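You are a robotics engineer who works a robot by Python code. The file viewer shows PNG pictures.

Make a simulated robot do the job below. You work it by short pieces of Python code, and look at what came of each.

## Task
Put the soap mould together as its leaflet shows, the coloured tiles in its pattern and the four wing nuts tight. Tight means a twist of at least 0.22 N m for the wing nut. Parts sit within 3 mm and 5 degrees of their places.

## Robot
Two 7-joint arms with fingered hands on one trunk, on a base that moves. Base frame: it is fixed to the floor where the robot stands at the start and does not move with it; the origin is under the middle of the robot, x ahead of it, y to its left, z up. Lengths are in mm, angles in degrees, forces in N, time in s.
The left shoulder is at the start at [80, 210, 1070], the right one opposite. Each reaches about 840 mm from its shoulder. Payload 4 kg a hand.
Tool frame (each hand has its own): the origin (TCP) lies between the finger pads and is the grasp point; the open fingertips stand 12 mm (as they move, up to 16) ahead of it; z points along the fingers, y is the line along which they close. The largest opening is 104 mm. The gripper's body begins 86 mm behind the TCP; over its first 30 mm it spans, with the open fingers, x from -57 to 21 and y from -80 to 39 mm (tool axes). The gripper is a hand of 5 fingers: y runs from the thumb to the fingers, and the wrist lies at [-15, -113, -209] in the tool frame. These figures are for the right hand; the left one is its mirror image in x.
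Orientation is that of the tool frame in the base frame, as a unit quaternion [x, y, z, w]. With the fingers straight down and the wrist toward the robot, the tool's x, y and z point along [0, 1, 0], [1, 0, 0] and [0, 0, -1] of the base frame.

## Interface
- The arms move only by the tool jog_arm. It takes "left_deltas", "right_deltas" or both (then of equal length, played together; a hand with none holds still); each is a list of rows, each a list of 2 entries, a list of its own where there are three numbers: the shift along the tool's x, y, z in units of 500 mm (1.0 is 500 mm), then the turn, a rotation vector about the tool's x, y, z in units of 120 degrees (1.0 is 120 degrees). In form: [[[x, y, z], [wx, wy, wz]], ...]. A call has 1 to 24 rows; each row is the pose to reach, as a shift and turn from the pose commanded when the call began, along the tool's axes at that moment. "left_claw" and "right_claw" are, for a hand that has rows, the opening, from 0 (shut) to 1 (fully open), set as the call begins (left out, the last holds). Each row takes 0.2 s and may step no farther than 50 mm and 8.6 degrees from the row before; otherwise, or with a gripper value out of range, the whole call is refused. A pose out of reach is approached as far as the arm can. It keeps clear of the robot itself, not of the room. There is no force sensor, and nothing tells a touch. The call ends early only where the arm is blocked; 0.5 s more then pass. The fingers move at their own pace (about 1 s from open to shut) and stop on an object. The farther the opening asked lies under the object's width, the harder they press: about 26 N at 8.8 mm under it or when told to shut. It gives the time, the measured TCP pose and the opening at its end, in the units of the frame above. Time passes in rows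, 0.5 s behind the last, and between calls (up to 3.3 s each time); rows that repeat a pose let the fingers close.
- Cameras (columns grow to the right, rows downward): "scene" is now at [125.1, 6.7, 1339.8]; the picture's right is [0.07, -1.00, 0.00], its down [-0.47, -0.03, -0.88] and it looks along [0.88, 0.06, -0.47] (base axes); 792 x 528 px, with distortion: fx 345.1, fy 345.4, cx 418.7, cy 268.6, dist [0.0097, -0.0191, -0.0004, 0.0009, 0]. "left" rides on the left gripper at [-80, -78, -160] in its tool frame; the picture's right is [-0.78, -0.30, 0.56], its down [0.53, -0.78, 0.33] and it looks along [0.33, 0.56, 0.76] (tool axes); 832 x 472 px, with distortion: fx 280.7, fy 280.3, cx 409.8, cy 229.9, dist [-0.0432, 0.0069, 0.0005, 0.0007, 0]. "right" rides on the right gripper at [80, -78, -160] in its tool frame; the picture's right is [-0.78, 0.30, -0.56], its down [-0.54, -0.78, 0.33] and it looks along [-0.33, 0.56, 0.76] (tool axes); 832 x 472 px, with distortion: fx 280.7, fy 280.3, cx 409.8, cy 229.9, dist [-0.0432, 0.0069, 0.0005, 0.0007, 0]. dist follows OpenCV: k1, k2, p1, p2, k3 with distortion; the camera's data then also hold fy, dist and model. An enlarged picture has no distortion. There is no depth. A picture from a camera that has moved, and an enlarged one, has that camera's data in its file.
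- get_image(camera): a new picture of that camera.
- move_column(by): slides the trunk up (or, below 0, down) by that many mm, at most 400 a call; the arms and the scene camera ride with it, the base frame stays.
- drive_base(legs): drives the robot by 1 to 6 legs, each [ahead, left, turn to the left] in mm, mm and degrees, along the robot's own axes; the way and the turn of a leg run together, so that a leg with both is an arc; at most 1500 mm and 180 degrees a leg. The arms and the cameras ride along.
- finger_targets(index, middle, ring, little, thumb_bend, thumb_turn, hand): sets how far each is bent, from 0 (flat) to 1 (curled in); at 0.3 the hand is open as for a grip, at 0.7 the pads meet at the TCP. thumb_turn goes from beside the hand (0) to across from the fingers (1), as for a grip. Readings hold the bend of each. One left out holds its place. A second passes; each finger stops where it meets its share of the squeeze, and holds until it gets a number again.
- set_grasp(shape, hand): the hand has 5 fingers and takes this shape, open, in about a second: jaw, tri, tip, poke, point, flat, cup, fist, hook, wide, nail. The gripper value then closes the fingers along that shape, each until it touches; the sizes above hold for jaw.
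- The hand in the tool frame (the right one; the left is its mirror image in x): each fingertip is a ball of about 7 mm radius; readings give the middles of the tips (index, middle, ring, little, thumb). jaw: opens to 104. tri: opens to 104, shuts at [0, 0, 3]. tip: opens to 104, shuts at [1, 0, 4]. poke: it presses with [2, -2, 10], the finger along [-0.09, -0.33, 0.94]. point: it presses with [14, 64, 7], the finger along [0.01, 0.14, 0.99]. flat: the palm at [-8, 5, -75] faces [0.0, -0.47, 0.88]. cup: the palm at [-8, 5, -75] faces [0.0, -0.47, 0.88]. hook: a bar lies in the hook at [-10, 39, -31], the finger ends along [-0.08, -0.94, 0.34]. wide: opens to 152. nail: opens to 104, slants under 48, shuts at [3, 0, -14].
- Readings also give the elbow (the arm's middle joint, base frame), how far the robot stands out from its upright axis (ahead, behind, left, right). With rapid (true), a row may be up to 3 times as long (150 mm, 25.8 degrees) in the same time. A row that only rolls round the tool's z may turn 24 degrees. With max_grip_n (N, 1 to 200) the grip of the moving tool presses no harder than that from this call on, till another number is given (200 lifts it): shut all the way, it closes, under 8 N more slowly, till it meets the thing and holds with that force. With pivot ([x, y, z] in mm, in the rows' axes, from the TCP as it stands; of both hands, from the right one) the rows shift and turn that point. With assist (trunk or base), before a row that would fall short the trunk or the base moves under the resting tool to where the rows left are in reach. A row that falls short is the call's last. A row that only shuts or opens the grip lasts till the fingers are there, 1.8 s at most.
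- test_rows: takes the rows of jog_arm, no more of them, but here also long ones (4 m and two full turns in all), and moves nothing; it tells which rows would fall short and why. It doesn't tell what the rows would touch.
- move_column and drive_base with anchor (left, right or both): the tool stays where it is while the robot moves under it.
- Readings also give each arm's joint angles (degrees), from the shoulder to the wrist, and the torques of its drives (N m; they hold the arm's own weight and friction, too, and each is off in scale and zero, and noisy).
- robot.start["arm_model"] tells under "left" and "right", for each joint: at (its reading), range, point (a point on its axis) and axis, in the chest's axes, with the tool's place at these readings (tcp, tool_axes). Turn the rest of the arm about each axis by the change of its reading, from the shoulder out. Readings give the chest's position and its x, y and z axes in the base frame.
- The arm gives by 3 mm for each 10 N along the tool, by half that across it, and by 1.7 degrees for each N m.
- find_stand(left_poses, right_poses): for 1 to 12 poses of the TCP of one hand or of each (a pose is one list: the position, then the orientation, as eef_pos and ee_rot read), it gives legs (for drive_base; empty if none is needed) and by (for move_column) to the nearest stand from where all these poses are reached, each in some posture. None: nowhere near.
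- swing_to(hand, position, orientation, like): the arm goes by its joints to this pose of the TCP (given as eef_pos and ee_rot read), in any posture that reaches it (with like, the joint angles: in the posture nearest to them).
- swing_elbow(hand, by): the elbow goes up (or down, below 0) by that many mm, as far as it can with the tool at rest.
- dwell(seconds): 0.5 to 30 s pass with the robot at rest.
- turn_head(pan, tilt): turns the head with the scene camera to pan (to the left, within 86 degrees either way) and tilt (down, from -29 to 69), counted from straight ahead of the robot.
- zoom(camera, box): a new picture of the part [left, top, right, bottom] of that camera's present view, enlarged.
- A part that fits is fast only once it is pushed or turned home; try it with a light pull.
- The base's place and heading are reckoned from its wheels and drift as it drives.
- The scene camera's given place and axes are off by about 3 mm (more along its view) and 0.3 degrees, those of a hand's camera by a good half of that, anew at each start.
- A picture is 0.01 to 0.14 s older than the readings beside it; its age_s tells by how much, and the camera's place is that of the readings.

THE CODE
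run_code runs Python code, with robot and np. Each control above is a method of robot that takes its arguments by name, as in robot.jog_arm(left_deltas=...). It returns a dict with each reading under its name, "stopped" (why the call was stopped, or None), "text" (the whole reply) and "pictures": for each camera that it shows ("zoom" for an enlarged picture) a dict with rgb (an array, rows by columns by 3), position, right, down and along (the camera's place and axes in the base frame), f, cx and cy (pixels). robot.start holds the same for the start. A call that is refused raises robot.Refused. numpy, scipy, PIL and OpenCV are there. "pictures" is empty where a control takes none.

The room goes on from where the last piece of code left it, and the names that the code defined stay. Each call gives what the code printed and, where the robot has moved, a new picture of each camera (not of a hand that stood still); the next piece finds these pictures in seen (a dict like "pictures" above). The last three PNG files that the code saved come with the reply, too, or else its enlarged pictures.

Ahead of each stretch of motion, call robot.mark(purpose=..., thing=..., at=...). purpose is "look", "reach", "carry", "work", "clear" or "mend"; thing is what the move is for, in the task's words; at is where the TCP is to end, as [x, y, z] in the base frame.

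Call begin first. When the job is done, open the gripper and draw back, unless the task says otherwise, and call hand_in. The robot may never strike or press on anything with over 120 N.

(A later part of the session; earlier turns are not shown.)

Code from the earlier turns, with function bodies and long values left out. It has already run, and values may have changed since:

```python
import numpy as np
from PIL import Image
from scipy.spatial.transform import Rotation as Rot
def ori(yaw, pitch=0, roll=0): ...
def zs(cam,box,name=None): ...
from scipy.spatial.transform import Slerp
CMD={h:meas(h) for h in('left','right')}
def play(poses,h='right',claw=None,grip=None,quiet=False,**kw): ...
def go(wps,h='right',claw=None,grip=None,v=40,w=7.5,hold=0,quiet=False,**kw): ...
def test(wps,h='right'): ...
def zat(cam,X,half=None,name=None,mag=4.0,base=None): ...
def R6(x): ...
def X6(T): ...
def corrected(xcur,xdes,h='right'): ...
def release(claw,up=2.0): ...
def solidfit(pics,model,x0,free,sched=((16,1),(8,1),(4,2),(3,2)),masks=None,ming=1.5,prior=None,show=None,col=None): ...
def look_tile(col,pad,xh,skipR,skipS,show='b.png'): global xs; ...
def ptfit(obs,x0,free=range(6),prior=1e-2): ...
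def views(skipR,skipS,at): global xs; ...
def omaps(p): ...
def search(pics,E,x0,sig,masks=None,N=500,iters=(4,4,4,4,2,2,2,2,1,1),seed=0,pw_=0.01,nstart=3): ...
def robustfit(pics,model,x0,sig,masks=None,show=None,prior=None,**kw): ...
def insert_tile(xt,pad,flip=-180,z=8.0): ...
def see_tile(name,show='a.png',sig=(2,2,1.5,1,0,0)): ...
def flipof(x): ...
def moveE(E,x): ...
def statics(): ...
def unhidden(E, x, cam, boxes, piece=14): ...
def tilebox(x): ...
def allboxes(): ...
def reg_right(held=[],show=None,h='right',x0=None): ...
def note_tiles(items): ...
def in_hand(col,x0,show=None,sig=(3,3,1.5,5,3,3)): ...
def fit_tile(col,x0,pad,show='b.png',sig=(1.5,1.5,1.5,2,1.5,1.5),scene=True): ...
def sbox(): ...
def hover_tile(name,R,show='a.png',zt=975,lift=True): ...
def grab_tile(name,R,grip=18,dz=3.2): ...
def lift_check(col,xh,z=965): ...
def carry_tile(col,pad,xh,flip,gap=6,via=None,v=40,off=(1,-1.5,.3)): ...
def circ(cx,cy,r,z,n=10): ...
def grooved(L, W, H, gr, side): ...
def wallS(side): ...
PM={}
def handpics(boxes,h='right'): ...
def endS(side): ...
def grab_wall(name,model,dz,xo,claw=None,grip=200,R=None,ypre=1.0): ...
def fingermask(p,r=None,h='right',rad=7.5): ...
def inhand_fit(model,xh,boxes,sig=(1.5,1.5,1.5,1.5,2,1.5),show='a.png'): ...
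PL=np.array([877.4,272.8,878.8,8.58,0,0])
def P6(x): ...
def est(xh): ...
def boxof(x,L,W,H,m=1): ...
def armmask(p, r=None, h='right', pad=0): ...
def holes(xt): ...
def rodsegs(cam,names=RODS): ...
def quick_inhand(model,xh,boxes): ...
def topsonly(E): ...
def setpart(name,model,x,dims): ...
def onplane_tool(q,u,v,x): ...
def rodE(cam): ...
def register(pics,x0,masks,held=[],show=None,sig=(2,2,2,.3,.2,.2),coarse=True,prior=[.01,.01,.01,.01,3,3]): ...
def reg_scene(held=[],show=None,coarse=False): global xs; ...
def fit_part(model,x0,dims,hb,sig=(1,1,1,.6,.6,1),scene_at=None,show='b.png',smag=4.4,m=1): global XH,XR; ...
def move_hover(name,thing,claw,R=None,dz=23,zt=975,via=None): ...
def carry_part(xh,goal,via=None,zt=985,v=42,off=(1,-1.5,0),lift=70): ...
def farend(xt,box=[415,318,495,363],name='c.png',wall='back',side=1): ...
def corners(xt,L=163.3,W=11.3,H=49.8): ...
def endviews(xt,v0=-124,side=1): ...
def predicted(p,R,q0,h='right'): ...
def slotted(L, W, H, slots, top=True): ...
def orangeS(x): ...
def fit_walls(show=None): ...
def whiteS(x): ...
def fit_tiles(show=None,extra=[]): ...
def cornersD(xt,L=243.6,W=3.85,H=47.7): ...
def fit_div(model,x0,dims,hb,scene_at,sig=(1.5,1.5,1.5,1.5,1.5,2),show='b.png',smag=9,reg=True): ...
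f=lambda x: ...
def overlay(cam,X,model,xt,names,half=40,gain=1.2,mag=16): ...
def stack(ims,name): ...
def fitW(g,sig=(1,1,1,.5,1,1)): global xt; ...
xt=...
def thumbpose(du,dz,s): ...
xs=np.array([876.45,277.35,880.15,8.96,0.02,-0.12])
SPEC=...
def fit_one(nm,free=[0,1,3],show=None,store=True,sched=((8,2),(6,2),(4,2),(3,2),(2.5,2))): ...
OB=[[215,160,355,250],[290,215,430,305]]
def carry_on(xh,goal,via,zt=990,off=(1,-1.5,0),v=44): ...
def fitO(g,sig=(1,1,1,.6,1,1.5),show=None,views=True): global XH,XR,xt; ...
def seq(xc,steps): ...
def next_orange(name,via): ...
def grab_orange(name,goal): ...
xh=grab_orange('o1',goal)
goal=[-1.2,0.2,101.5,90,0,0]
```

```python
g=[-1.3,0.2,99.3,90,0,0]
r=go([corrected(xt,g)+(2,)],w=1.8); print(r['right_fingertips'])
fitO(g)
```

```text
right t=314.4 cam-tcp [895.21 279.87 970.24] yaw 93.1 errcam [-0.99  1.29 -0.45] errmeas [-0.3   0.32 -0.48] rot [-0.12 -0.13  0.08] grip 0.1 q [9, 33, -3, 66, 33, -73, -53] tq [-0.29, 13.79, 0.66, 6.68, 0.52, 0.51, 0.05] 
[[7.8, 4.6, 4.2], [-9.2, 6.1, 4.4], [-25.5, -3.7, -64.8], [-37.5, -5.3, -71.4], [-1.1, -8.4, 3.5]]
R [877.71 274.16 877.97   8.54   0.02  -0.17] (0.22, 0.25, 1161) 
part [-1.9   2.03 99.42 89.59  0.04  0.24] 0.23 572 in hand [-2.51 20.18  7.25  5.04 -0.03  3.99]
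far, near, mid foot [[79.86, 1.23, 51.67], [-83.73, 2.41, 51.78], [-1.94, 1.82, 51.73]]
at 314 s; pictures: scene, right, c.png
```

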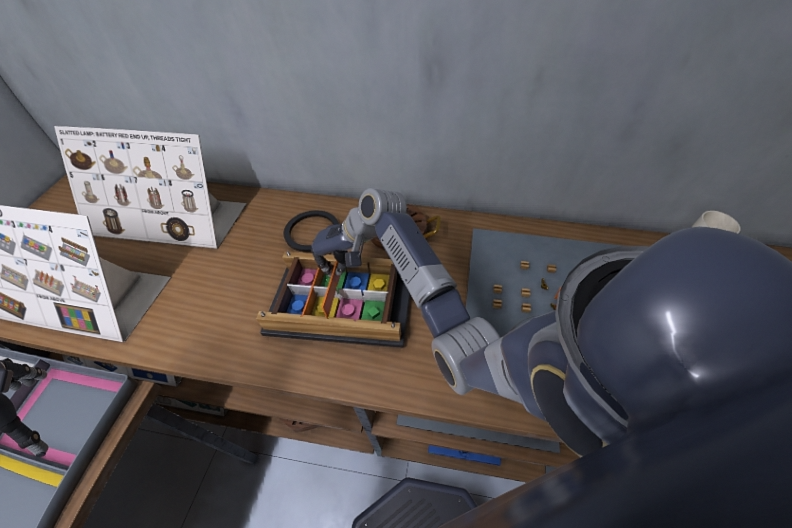

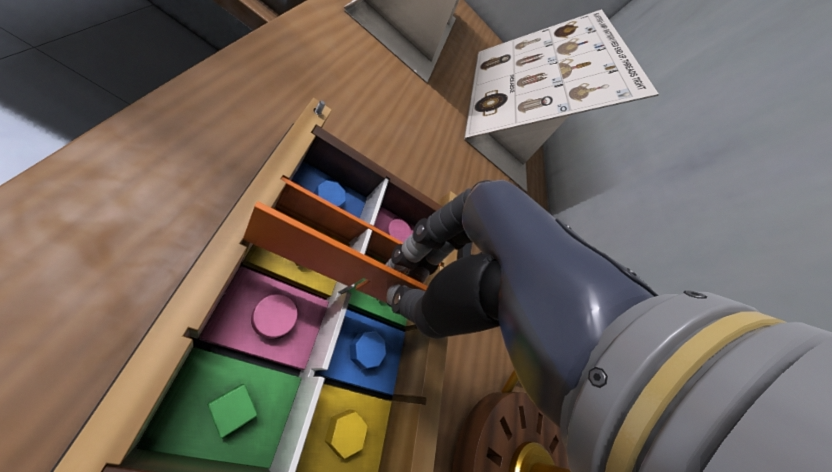

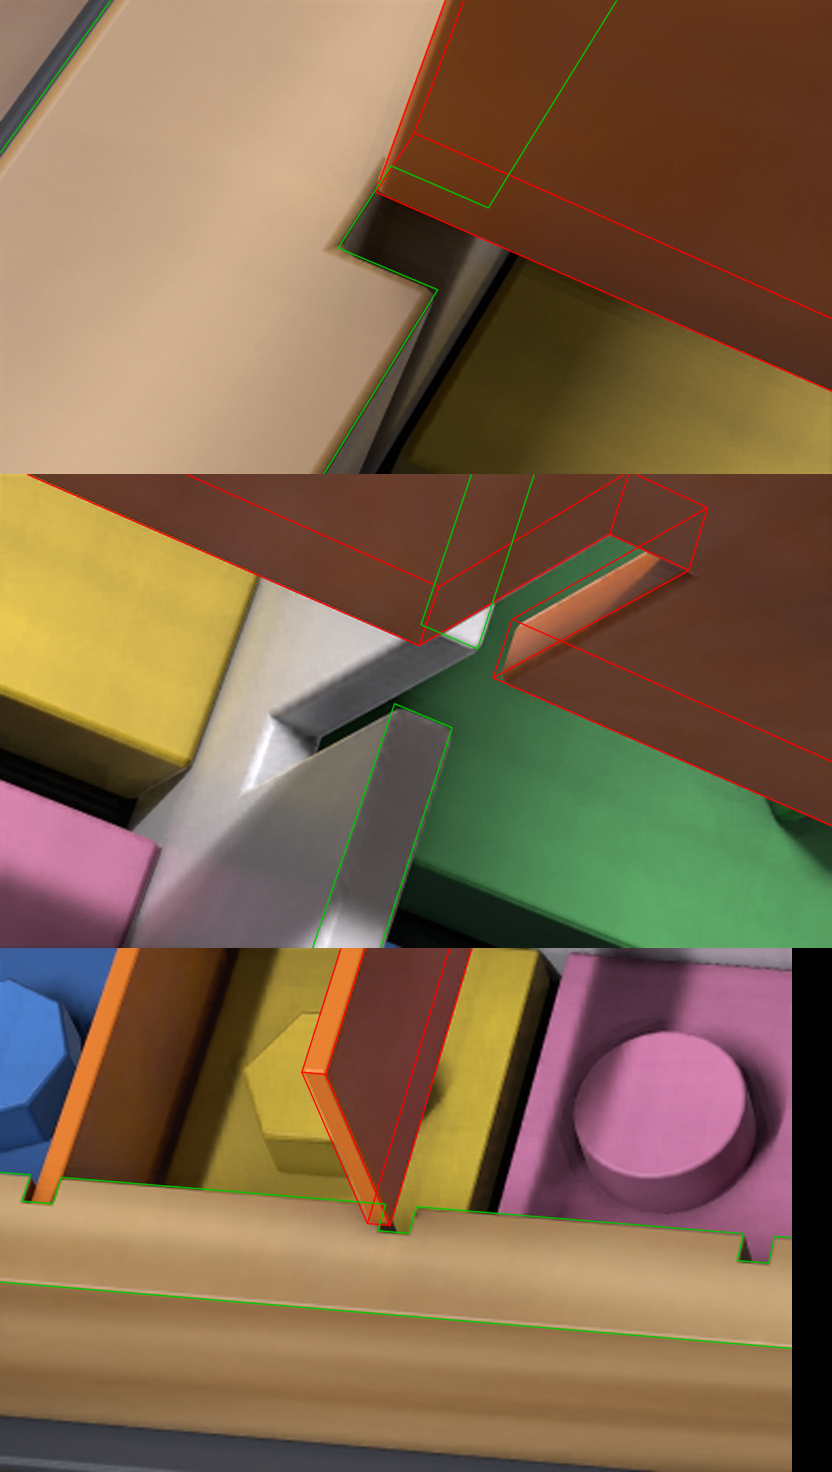

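```python
st=[[.4,-.5,-.4,.15,0,0],[.7,-.9,-1.1,.3,0,0],[.7,-1.1,-1.9,.33,0,0],[.7,-1.3,-2.6,.33,0,0],[.7,-1.5,-3.2,.33,0,0],[.7,-1.6,-4,.33,0,0],[.7,-1.55,-5,.33,0,0]]
r=play(seq(xt,st)); print(r['right_fingertips'])
fitO(xt+st[-1],sig=(1,1,1.2,.6,1.5,1.5))
```

```text
right t=316.0 cam-tcp [897.38 278.53 964.83] yaw 93.1 errcam [ 0.28  1.26 -0.85] errmeas [-0.9   2.33 -1.08] rot [-0.07  0.01 -0.22] grip 0.1 q [9, 33, -2, 65, 34, -72, -53] tq [-0.05, 14.46, 0.73, 6.63, 0.59, 0.48, 0.01] 
[[7.8, 4.6, 4.2], [-9.2, 6.1, 4.4], [-25.5, -3.7, -64.8], [-37.5, -5.3, -71.4], [-1.1, -8.4, 3.5]]
R [878.59 274.17 878.11   8.56   0.12  -0.06] (0.23, 0.25, 1192) 
part [-0.99  0.59 93.91 89.73  0.13  0.25] 0.24 636 in hand [-2.57 20.16  7.25  5.18  0.05  3.95]
far, near, mid foot [[80.7, -0.0, 46.03], [-82.9, 0.77, 46.39], [-1.1, 0.38, 46.21]]
at 316 s; pictures: scene, right, c.png
```

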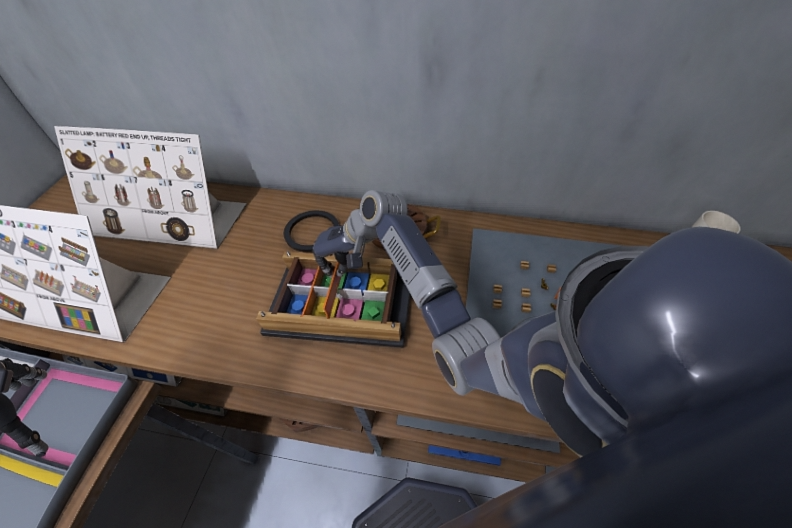

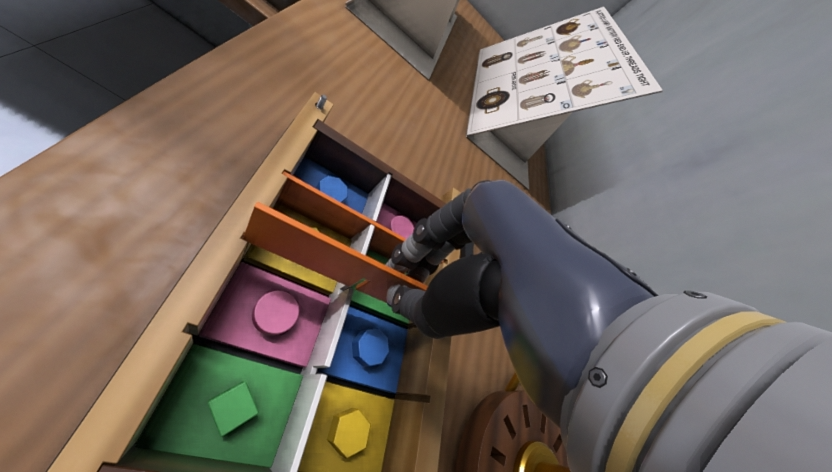

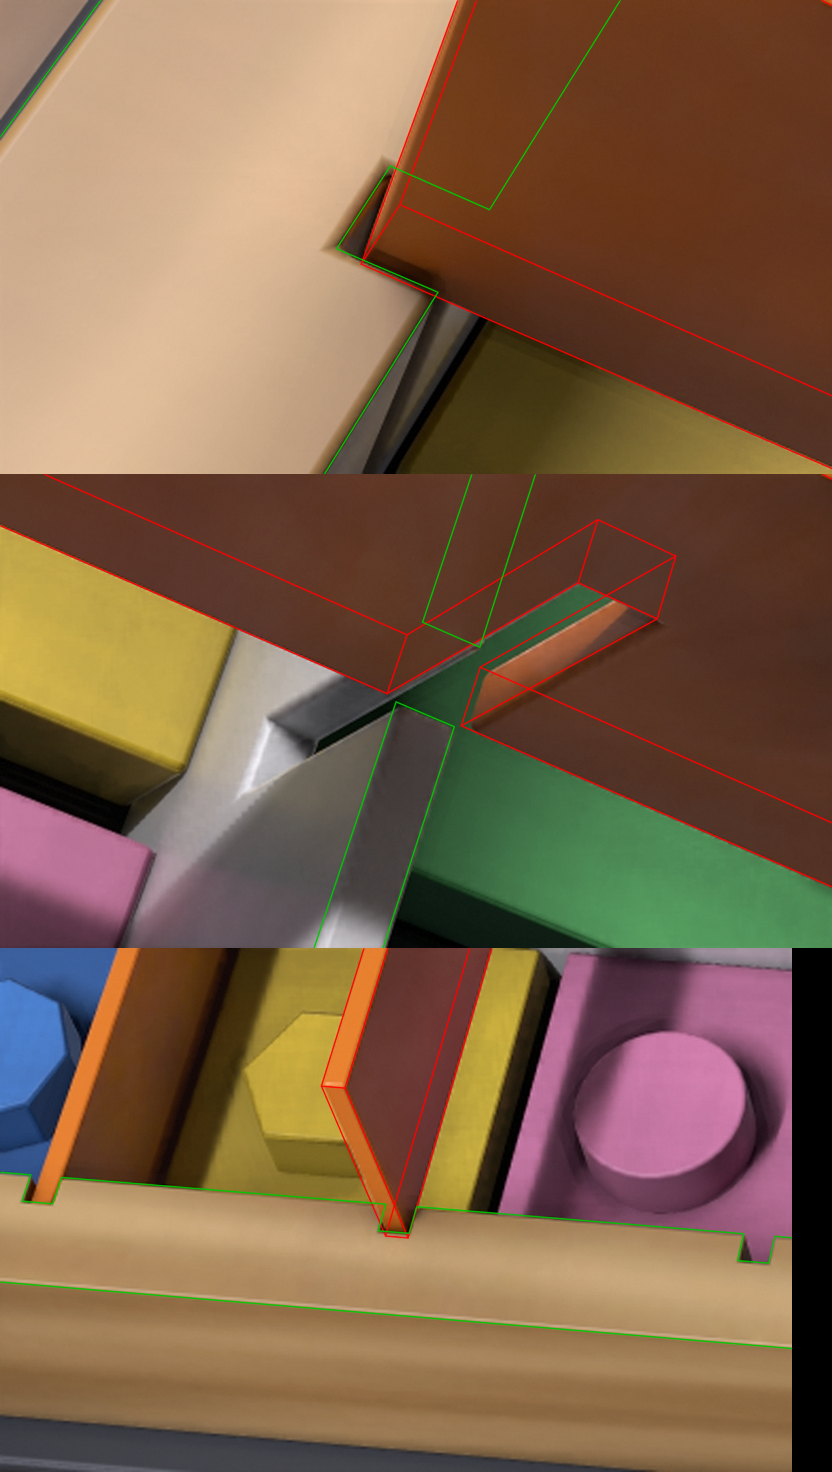

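```python
g1=[-1.35,0.25,75,89.9,0,0.2]; g2=[-1.35,0.25,67,89.9,0,0.2]
r=go([corrected(xt,g1)+(5,),corrected(xt,g2)+(1.8,)],w=1); print(r['right_fingertips'])
fitO(g2,sig=(1,1,2,.6,1.5,1.5),views=False)
stack([overlay('right',[-81,0,50],orangeS,xt,['front'],32,1.1),overlay('right',[0,0,38],orangeS,xt,['white'],32,1.3)],'c.png')
```

```text
right t=318.2 cam-tcp [896.52 277.59 938.97] yaw 93.6 errcam [-0.27  0.63  0.15] errmeas [-0.79  0.25 -0.52] rot [-0.28  0.08  0.1 ] grip 0.1 q [9, 32, -2, 61, 35, -68, -57] tq [-0.28, 13.49, 0.56, 6.43, 0.57, 0.44, 0.03] 
[[7.8, 4.6, 4.2], [-9.2, 6.1, 4.4], [-25.5, -3.7, -64.8], [-37.5, -5.3, -71.4], [-0.5, -8.5, 3.0]]
R [877.77 273.46 879.09   8.52  -0.24   0.05] (0.19, 0.35, 1166) 
part [-1.74  0.23 66.05 89.73 -1.08 -0.25] 0.3 529 in hand [-2.19 20.73  6.21  4.65 -1.05  3.67]
far, near, mid foot [[80.94, 0.04, 19.9], [-82.62, 0.83, 16.82], [-0.84, 0.43, 18.36]]
at 318 s; pictures: scene, right, c.png
```

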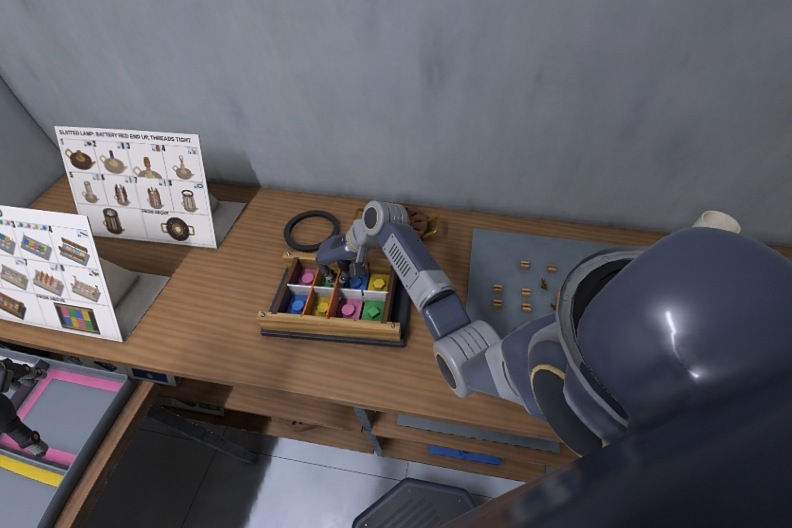

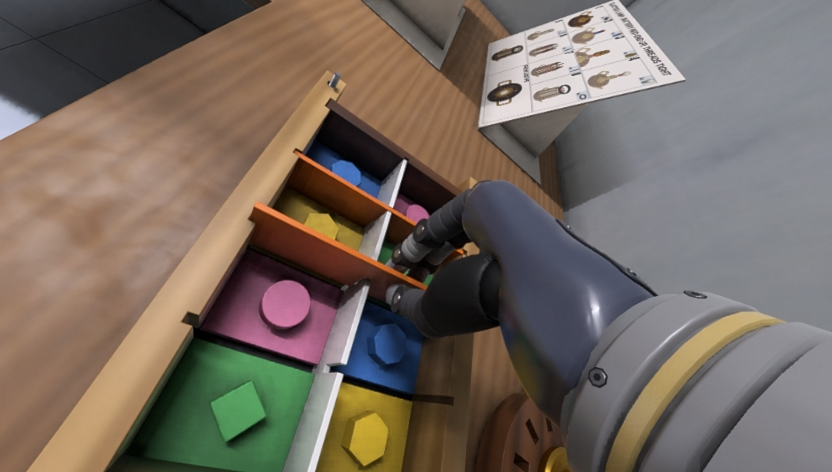

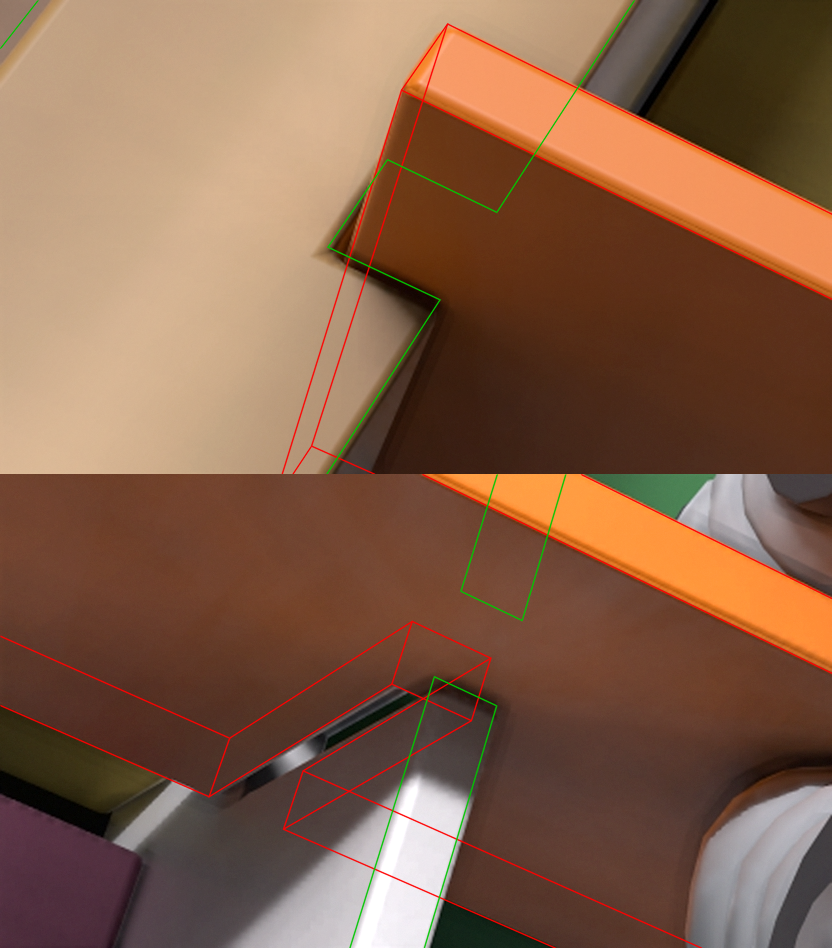

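```python
c,Rc=CMD['right']; V=R6(PL)[:,1]
r=go([(c-.3*V+[0,0,-6],Rc,3.5),(c-.3*V+[0,0,-12],Rc,1.8),(c-.3*V+[0,0,-20.8],Rc,3)]); print(r['right_fingertips'])
def seatview(v0): stack([zs('right',[225,180,305,225])['rgb'],zs('right',[335,245,415,290])['rgb'],zat('scene',xs[:3]+R6(xs)@np.array([-40,v0,45.]),mag=14)['rgb']],'c.png')
seatview(0)
```

```text
right t=320.5 cam-tcp [896.7  278.03 919.01] yaw 93.6 errcam [-0.14  1.38  0.98] errmeas [0.16 1.34 0.28] rot [-0.19  0.08  0.11] grip 0.1 q [9, 32, -2, 58, 35, -65, -59] tq [-0.52, 13.26, 0.24, 5.78, 0.35, 0.28, 0.04] 
[[9.2, 4.6, 4.1], [-9.2, 6.1, 4.4], [-25.5, -3.7, -64.8], [-37.5, -5.3, -71.4], [-0.5, -8.5, 3.0]]
at 320 s; pictures: scene, right, c.png
```

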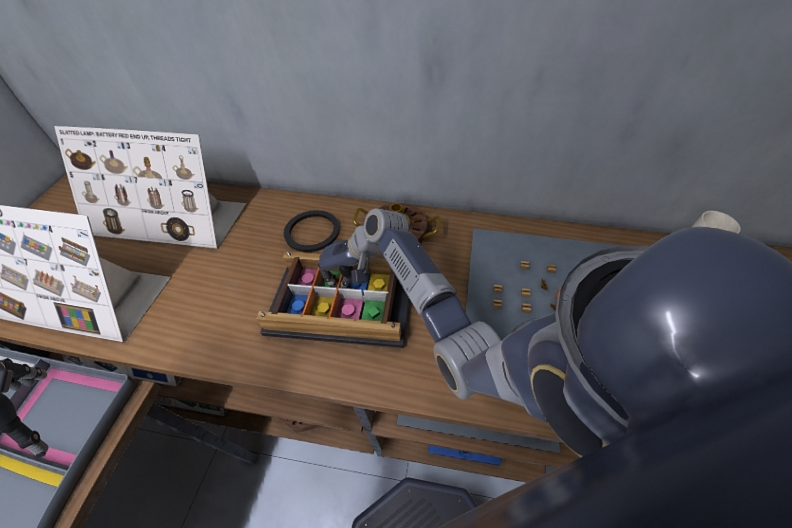

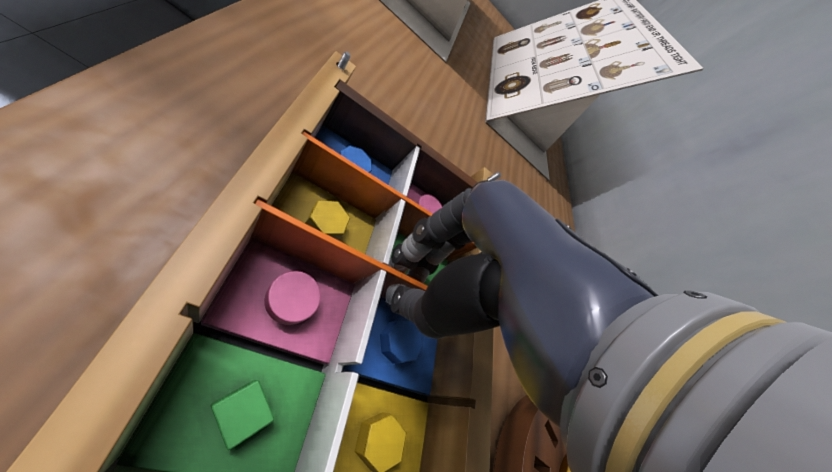

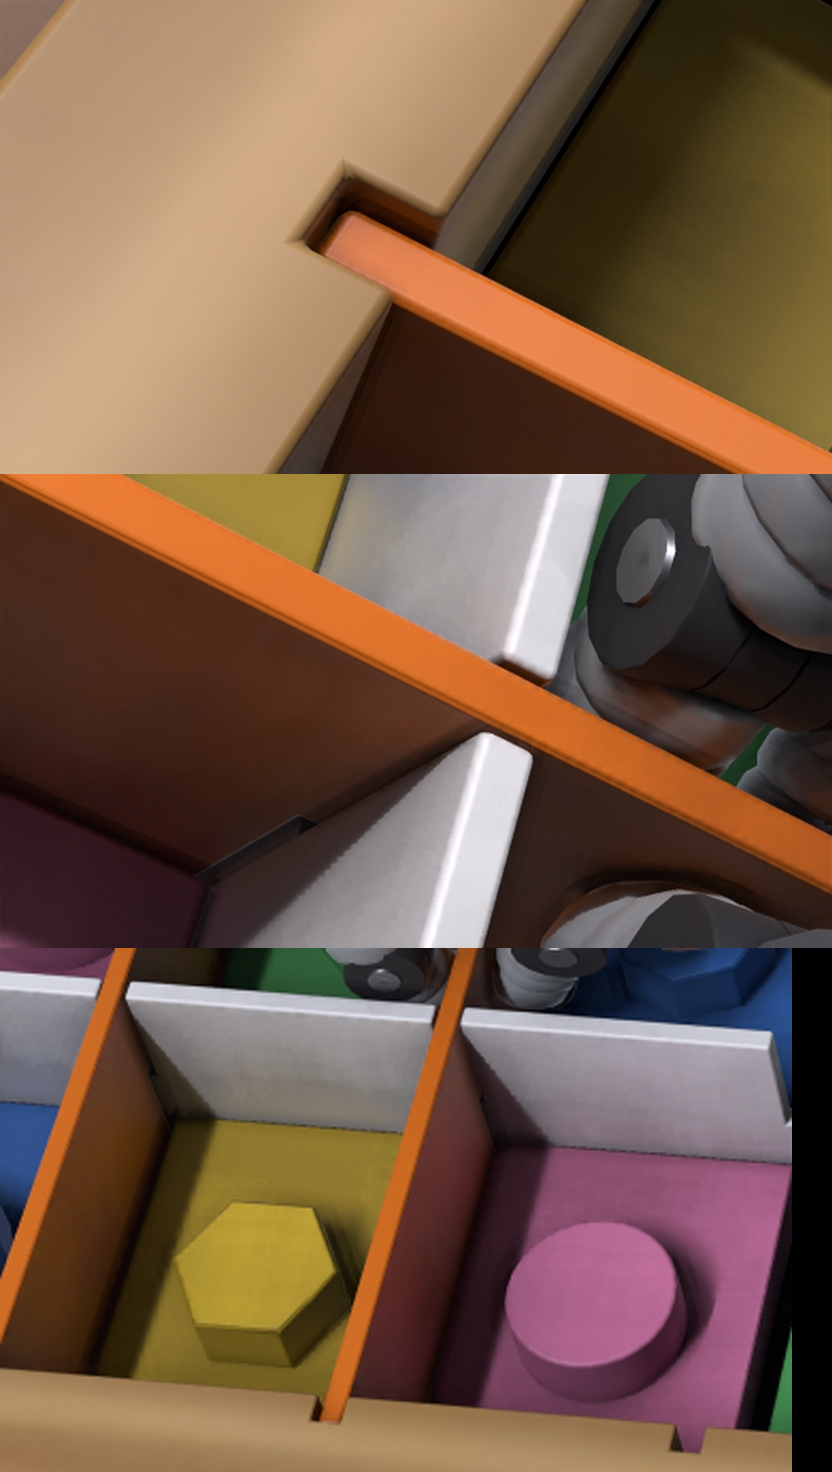

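```python
SPEC['o1']=SPEC['o2']; SPEC['o3']=SPEC['o2']; setpart('o1',orangeS,[-1.2,0.2,47.7,90,0,0],(163.6,3.9,47.7))
next_orange('o3',(950,-20))
reg_scene([],'b.png'); print(xs)
for nm in ['back','front']: fit_one(nm)
fit_one('white',[0,1,3]); fit_one('o2',[0,1,3]); fit_one('o1',[0,1,3]); fit_tiles()
```

```text
every row is in reach
right fingertips at the last pose, as now bent (base frame): [[1041.0, -339.0, 932.0], [1043.0, -357.0, 932.0], [1024.0, -374.0, 999.0], [1024.0, -386.0, 1004.0], [1011.0, -351.0, 933.0]]
right t=326.0 cam-tcp [1028.18 -348.79  938.  ] yaw 5.2 errcam [0.25 0.93 0.7 ] errmeas [-0.12  0.72 -0.2 ] rot [-0.08  0.07  0.16] grip 21.0 q [62, 27, 34, 73, 14, -73, -53] tq [-0.54, 11.66, -1.02, 6.5, 0.51, 0.46, 0.07] 
[1022.35 -325.94  913.49    4.59    0.      0.  ] (np.float64(0.26), 0.11, 313)
[876.66 277.33 880.26   8.94   0.03  -0.38]
back [87.6  -0.62 50.   -0.03  0.    0.  ] 0.4 481
front [-88.94   0.44  50.    -0.     0.     0.  ] 0.35 619
white [-1.5  -0.09 47.62  0.06  0.14  0.  ] 0.11 328
o2 [-2.11 60.36 47.7  89.69  0.    0.  ] 0.34 218
o1 [-2.43 -0.38 47.7  89.69  0.    0.  ] 0.37 214
0 pink [39.63 89.94 -0.14] 0.18 78 was [39.95 89.85 -0.07]
1 green [39.05 29.13 -0.19] 0.42 96 was [39.3  29.33  0.01]
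2 blue [ 39.66 -30.74   0.02] 0.3 126 was [ 39.86 -30.93   0.03]
3 yellow [ 39.61 -90.55   0.05] 0.18 100 was [ 39.8  -90.69   0.06]
7 green [-40.48 -90.59  -0.02] 0.22 121 was [-40.45 -90.71  -0.04]
6 pink [-40.47 -30.12   0.14] 0.5 105 was [-40.93 -30.26  -0.03]
4 blue [-39.9   90.1   -0.13] 0.16 67 was [-39.79  89.97  -0.08]
5 yellow [-40.94  29.35  -0.04] 0.29 101 was [-40.84  29.41  -0.09]
at 326 s; pictures: scene, right, a.png, b.png
```

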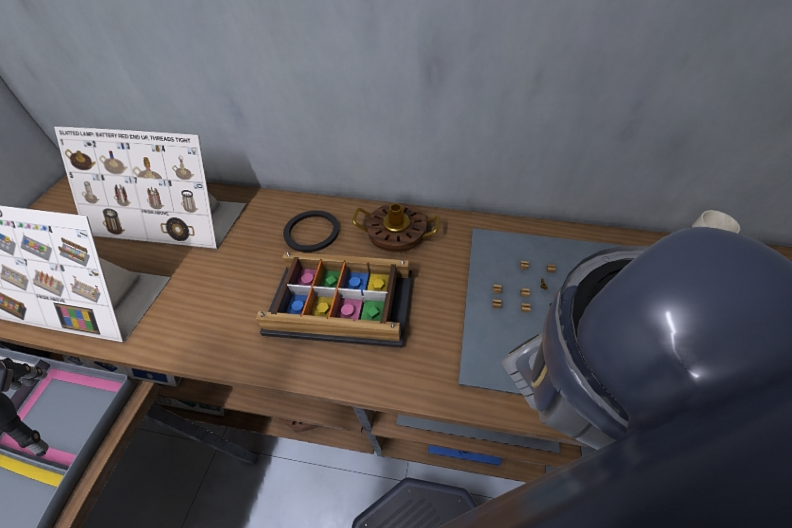

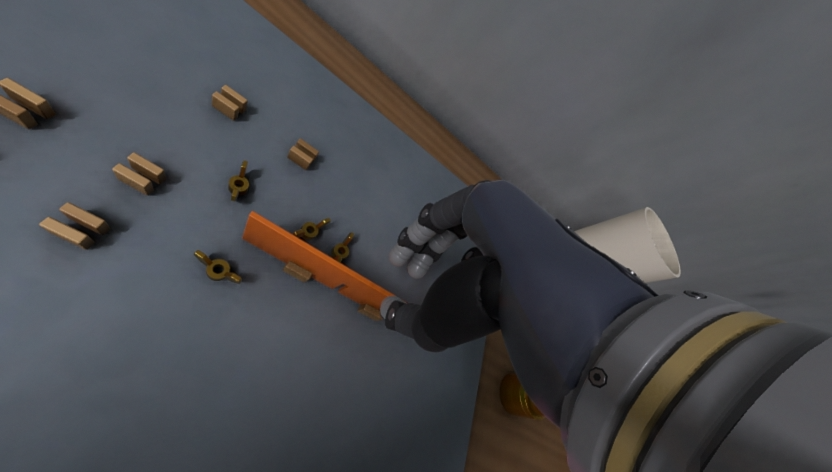

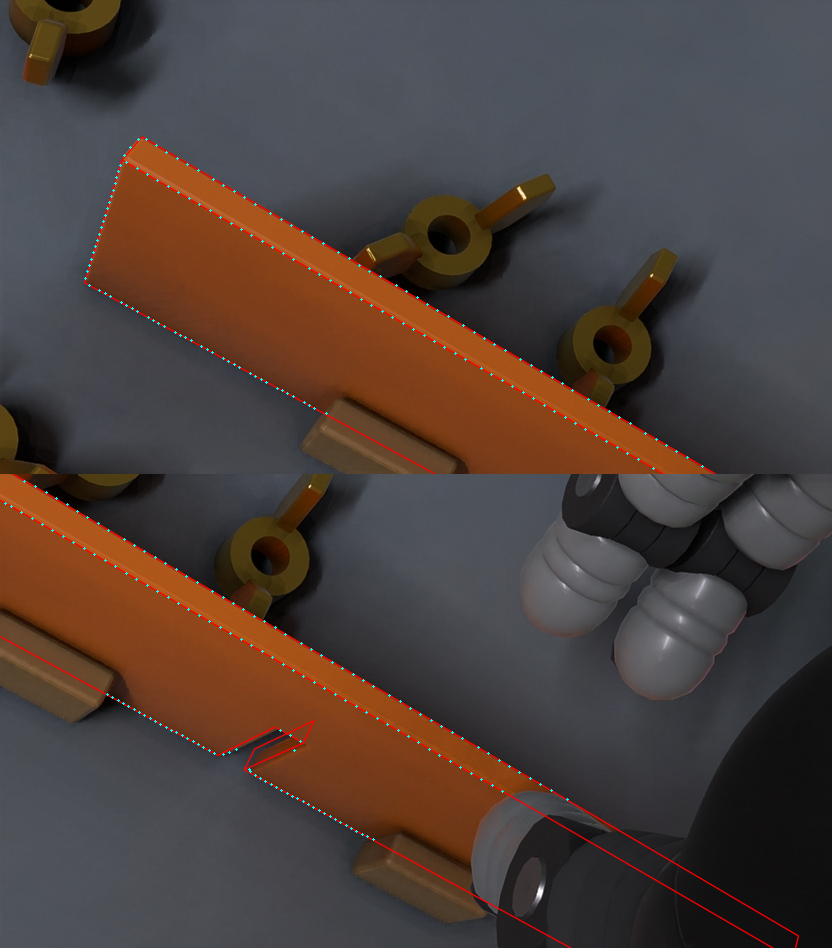

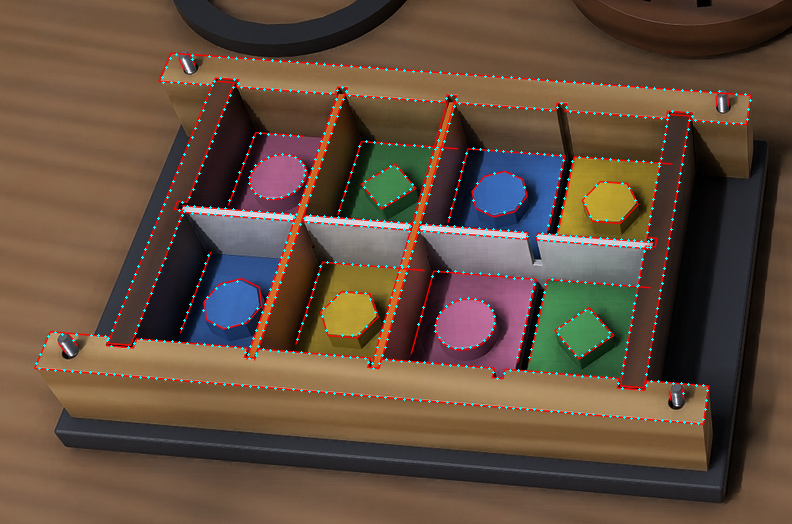

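```python
NUT0=np.array([[985.8,-247.6],[1045.2,-216.7],[1048.7,-279.4],[1050.2,-310.6]])
N3=[zat('right',[a,b,878],mag=10) for a,b in NUT0]
Image.fromarray(np.vstack([np.hstack([p['rgb'][:,166:666] for p in N3[:2]]),np.hstack([p['rgb'][:,166:666] for p in N3[2:]])])).save('d.png')
goal=[-1.3,-60.1,101.5,89.63,0,0]
xh=grab_orange('o3',goal)
N4=[zat('right',[a,b,878],mag=10) for a,b in NUT0]
Image.open('d.png').save('e.png')
```

```text
[1021.77 -326.18  914.97    4.58   -0.     -0.17] 0.14 332
right t=327.0 cam-tcp [1024.44 -347.09  908.32] yaw 4.6 errcam [-0.55  0.8   1.55] errmeas [-0.59  1.19  0.03] rot [-0.15  0.05  0.02] grip 21.0 q [62, 25, 34, 70, 16, -68, -55] tq [0.09, 11.49, -0.82, 6.41, 0.54, 0.46, 0.0] 
right t=328.3 cam-tcp [1024.37 -346.95  908.47] yaw 4.6 errcam [-0.61  0.94  1.7 ] errmeas [-0.79  1.29  0.13] rot [-0.17  0.03  0.02] grip 1.6 q [62, 25, 34, 70, 16, -68, -55] tq [-0.05, 11.37, -0.94, 6.42, 0.47, 0.42, 0.03] 
[[9.6, 6.1, 4.0], [-8.2, 6.0, 3.8], [-25.0, -7.0, -57.6], [-35.9, -8.4, -63.9], [-0.1, -9.3, 2.9]] [-0.98 21.05  6.7  -0.02  0.14 -0.23]
right t=329.9 cam-tcp [1022.8  -334.95  988.53] yaw 4.6 errcam [1.81 2.94 1.76] errmeas [0.41 2.19 0.03] rot [-0.17  0.06  0.02] grip 1.6 q [60, 27, 33, 83, 13, -81, -48] tq [-0.33, 11.5, -1.31, 6.4, 0.47, 0.38, 0.08] 
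[[9.6, 6.1, 4.0], [-8.2, 6.0, 3.8], [-24.3, -3.7, -65.3], [-36.9, -6.2, -70.0], [-0.1, -9.3, 2.9]]
in hand [-0.99 20.79  7.94 -0.62 -0.67  0.15] (np.float64(0.25), 0.12, 382)
at 330 s; pictures: scene, right, b.png, a.png, e.png
```

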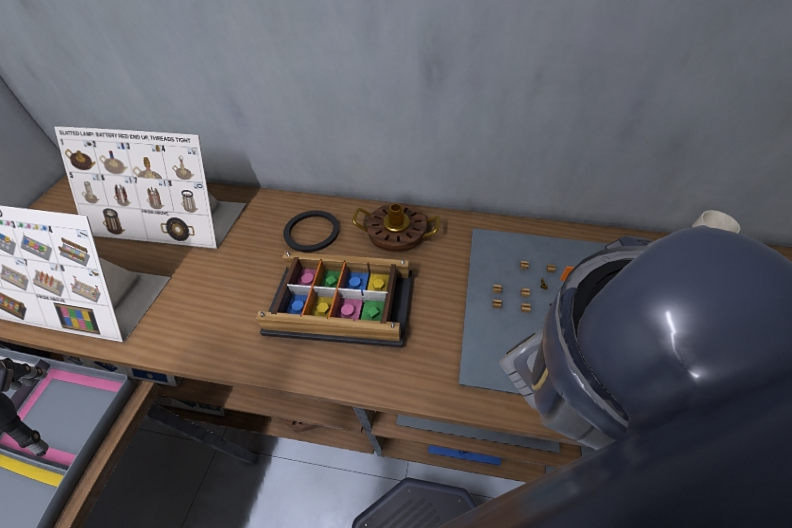

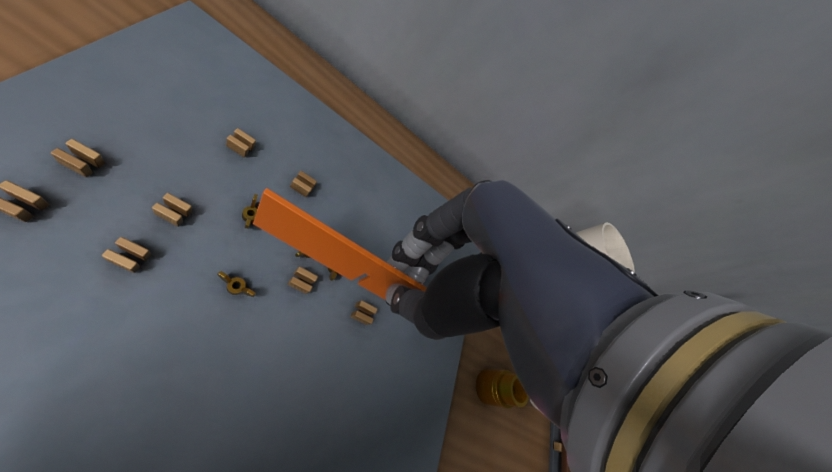

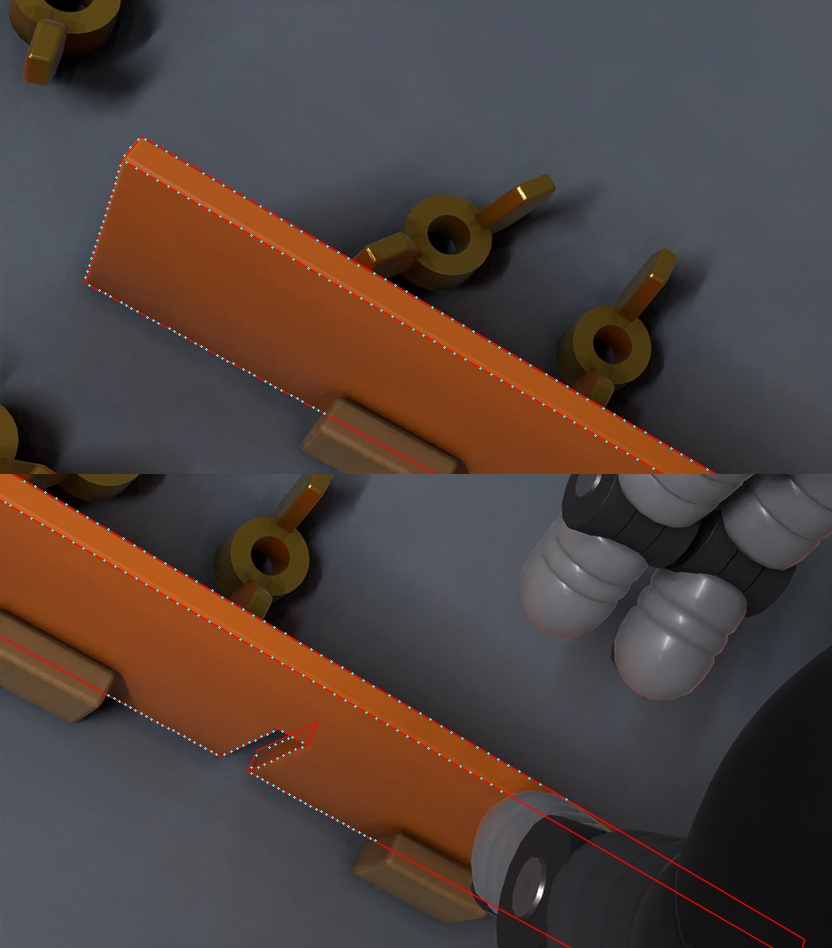

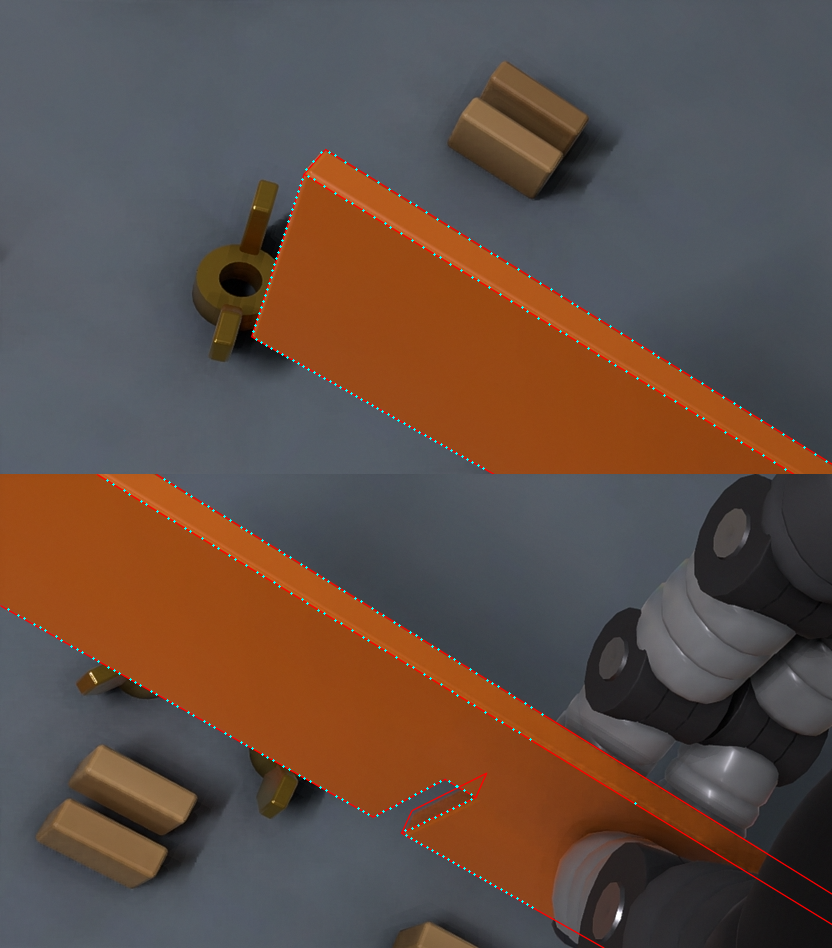

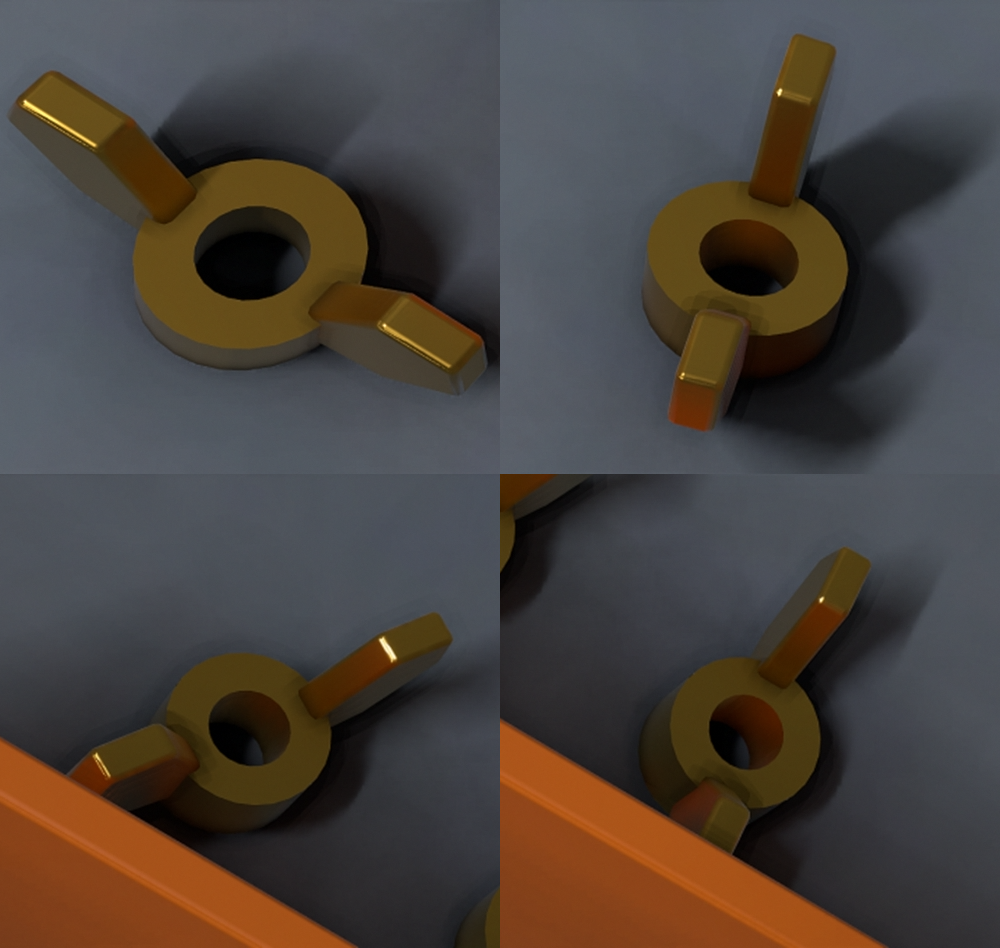

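```python
goal=[-1.3,-60.1,101.0,89.63,0,0]
r=carry_on(xh,goal,(950,-50),off=(-0.3,-0.5,0))
fitO(goal,(2,2,1.5,2.5,1.5,2))
```

```text
every row is in reach
right fingertips at the last pose, as now bent (base frame): [[895.0, 222.0, 967.0], [912.0, 225.0, 967.0], [931.0, 217.0, 1036.0], [943.0, 217.0, 1041.0], [906.0, 209.0, 968.0]]
right t=334.2 cam-tcp [906.39 218.28 970.86] yaw 99.0 errcam [ 1.31  1.42 -0.77] errmeas [-0.88  1.74 -1.83] rot [-0.12 -0.21  0.16] grip 0.1 q [14, 31, 0, 70, 33, -84, -62] tq [-0.07, 13.01, 0.45, 6.27, 0.6, 0.28, 0.05] 
[[9.6, 6.1, 4.0], [-8.2, 6.0, 3.8], [-24.3, -3.7, -65.3], [-36.9, -6.2, -70.0], [1.6, -8.2, 2.9]]
R [879.31 273.8  878.38   8.54   0.06  -0.17] (0.29, 0.39, 1110) 
part [ -1.63 -59.08 100.53  89.16   0.35   0.84] 0.25 593 in hand [-0.1  20.53  7.82 -1.31 -0.3   0.78]
far, near, mid foot [[79.86, -60.98, 52.34], [-83.72, -58.57, 53.34], [-1.93, -59.77, 52.84]]
at 334 s; pictures: scene, right, c.png
```

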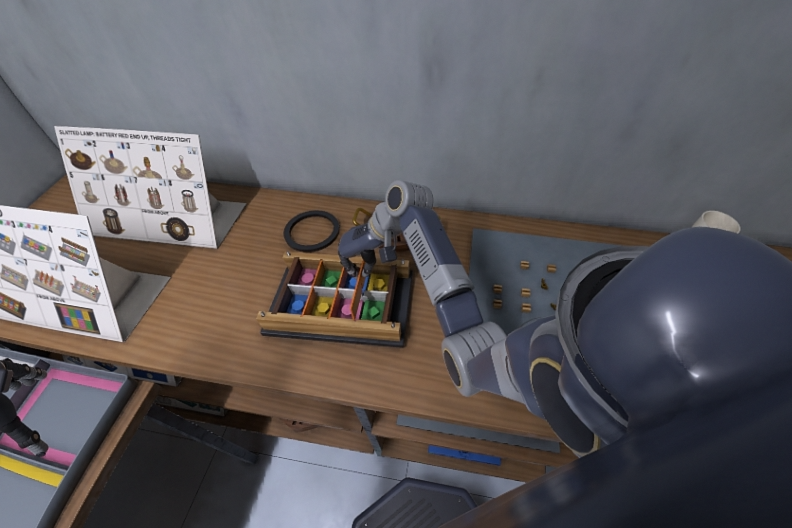

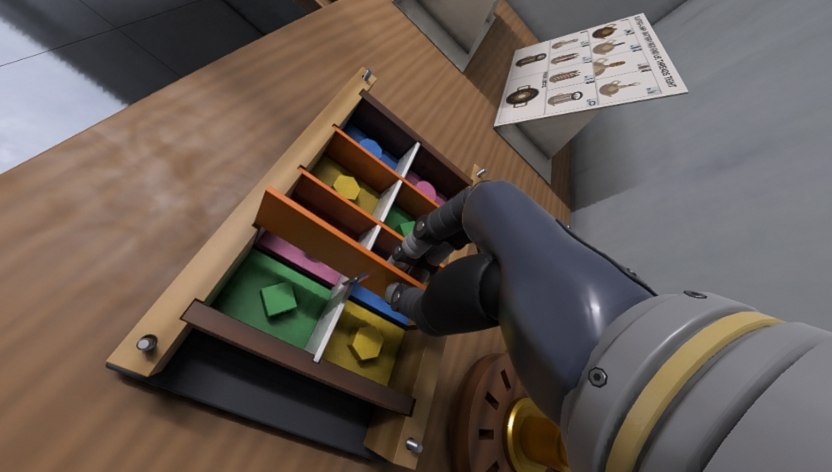

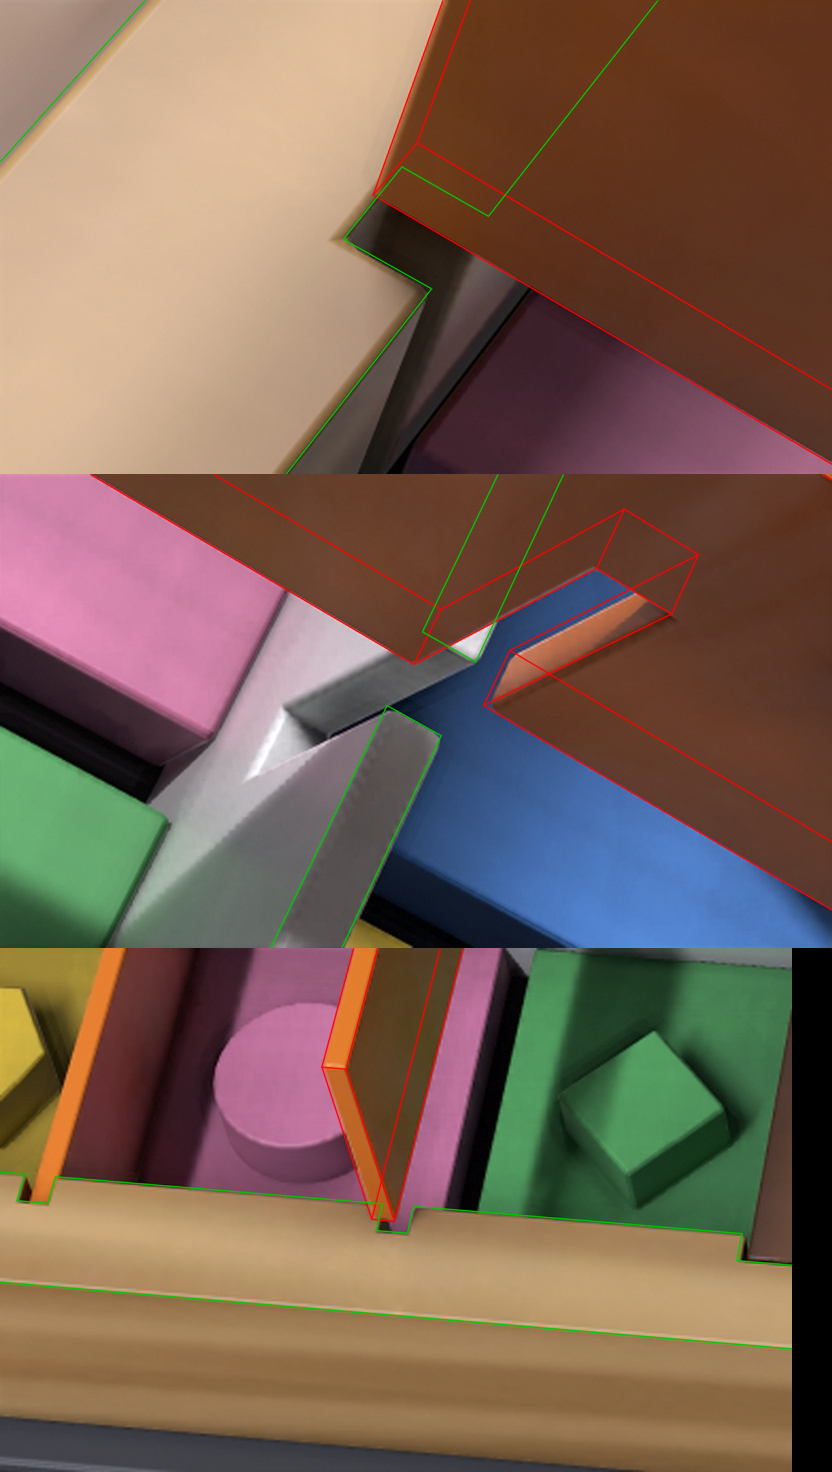

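```python
st=[[.3,-.5,-.5,.25,-.2,-.3],[.45,-.8,-1.2,.48,-.35,-.55],[.45,-.85,-2.0,.48,-.35,-.55],[.45,-.85,-2.8,.48,-.35,-.55],[.45,-.85,-3.7,.48,-.35,-.55],[.45,-.85,-4.8,.48,-.35,-.55],[.45,-.85,-6.2,.48,-.35,-.55]]
r=play(seq(xt,st)); print(r['right_fingertips'])
fitO(xt+st[-1],sig=(1,1,1.2,.6,1.5,1.5))
```

```text
right t=336.0 cam-tcp [906.24 217.06 966.4 ] yaw 99.3 errcam [0.58 0.72 0.85] errmeas [-0.06  0.66 -0.35] rot [ 0.03 -0.01 -0.04] grip 0.4 q [14, 31, 0, 70, 34, -83, -63] tq [-0.32, 12.48, 0.34, 6.56, 0.53, 0.31, 0.07] 
[[9.6, 6.1, 4.0], [-8.2, 6.0, 3.8], [-24.3, -3.7, -65.3], [-36.9, -6.2, -70.0], [1.6, -8.2, 2.9]]
R [878.82 274.1  879.42   8.46   0.05  -0.1 ] (0.28, 0.41, 1132) 
part [ -1.66 -60.99  95.    89.5   -0.51  -0.39] 0.18 629 in hand [-0.21 20.6   7.87 -1.32 -0.92  0.28]
far, near, mid foot [[80.56, -61.39, 48.03], [-83.03, -59.94, 46.58], [-1.23, -60.66, 47.3]]
at 336 s; pictures: scene, right, c.png
```

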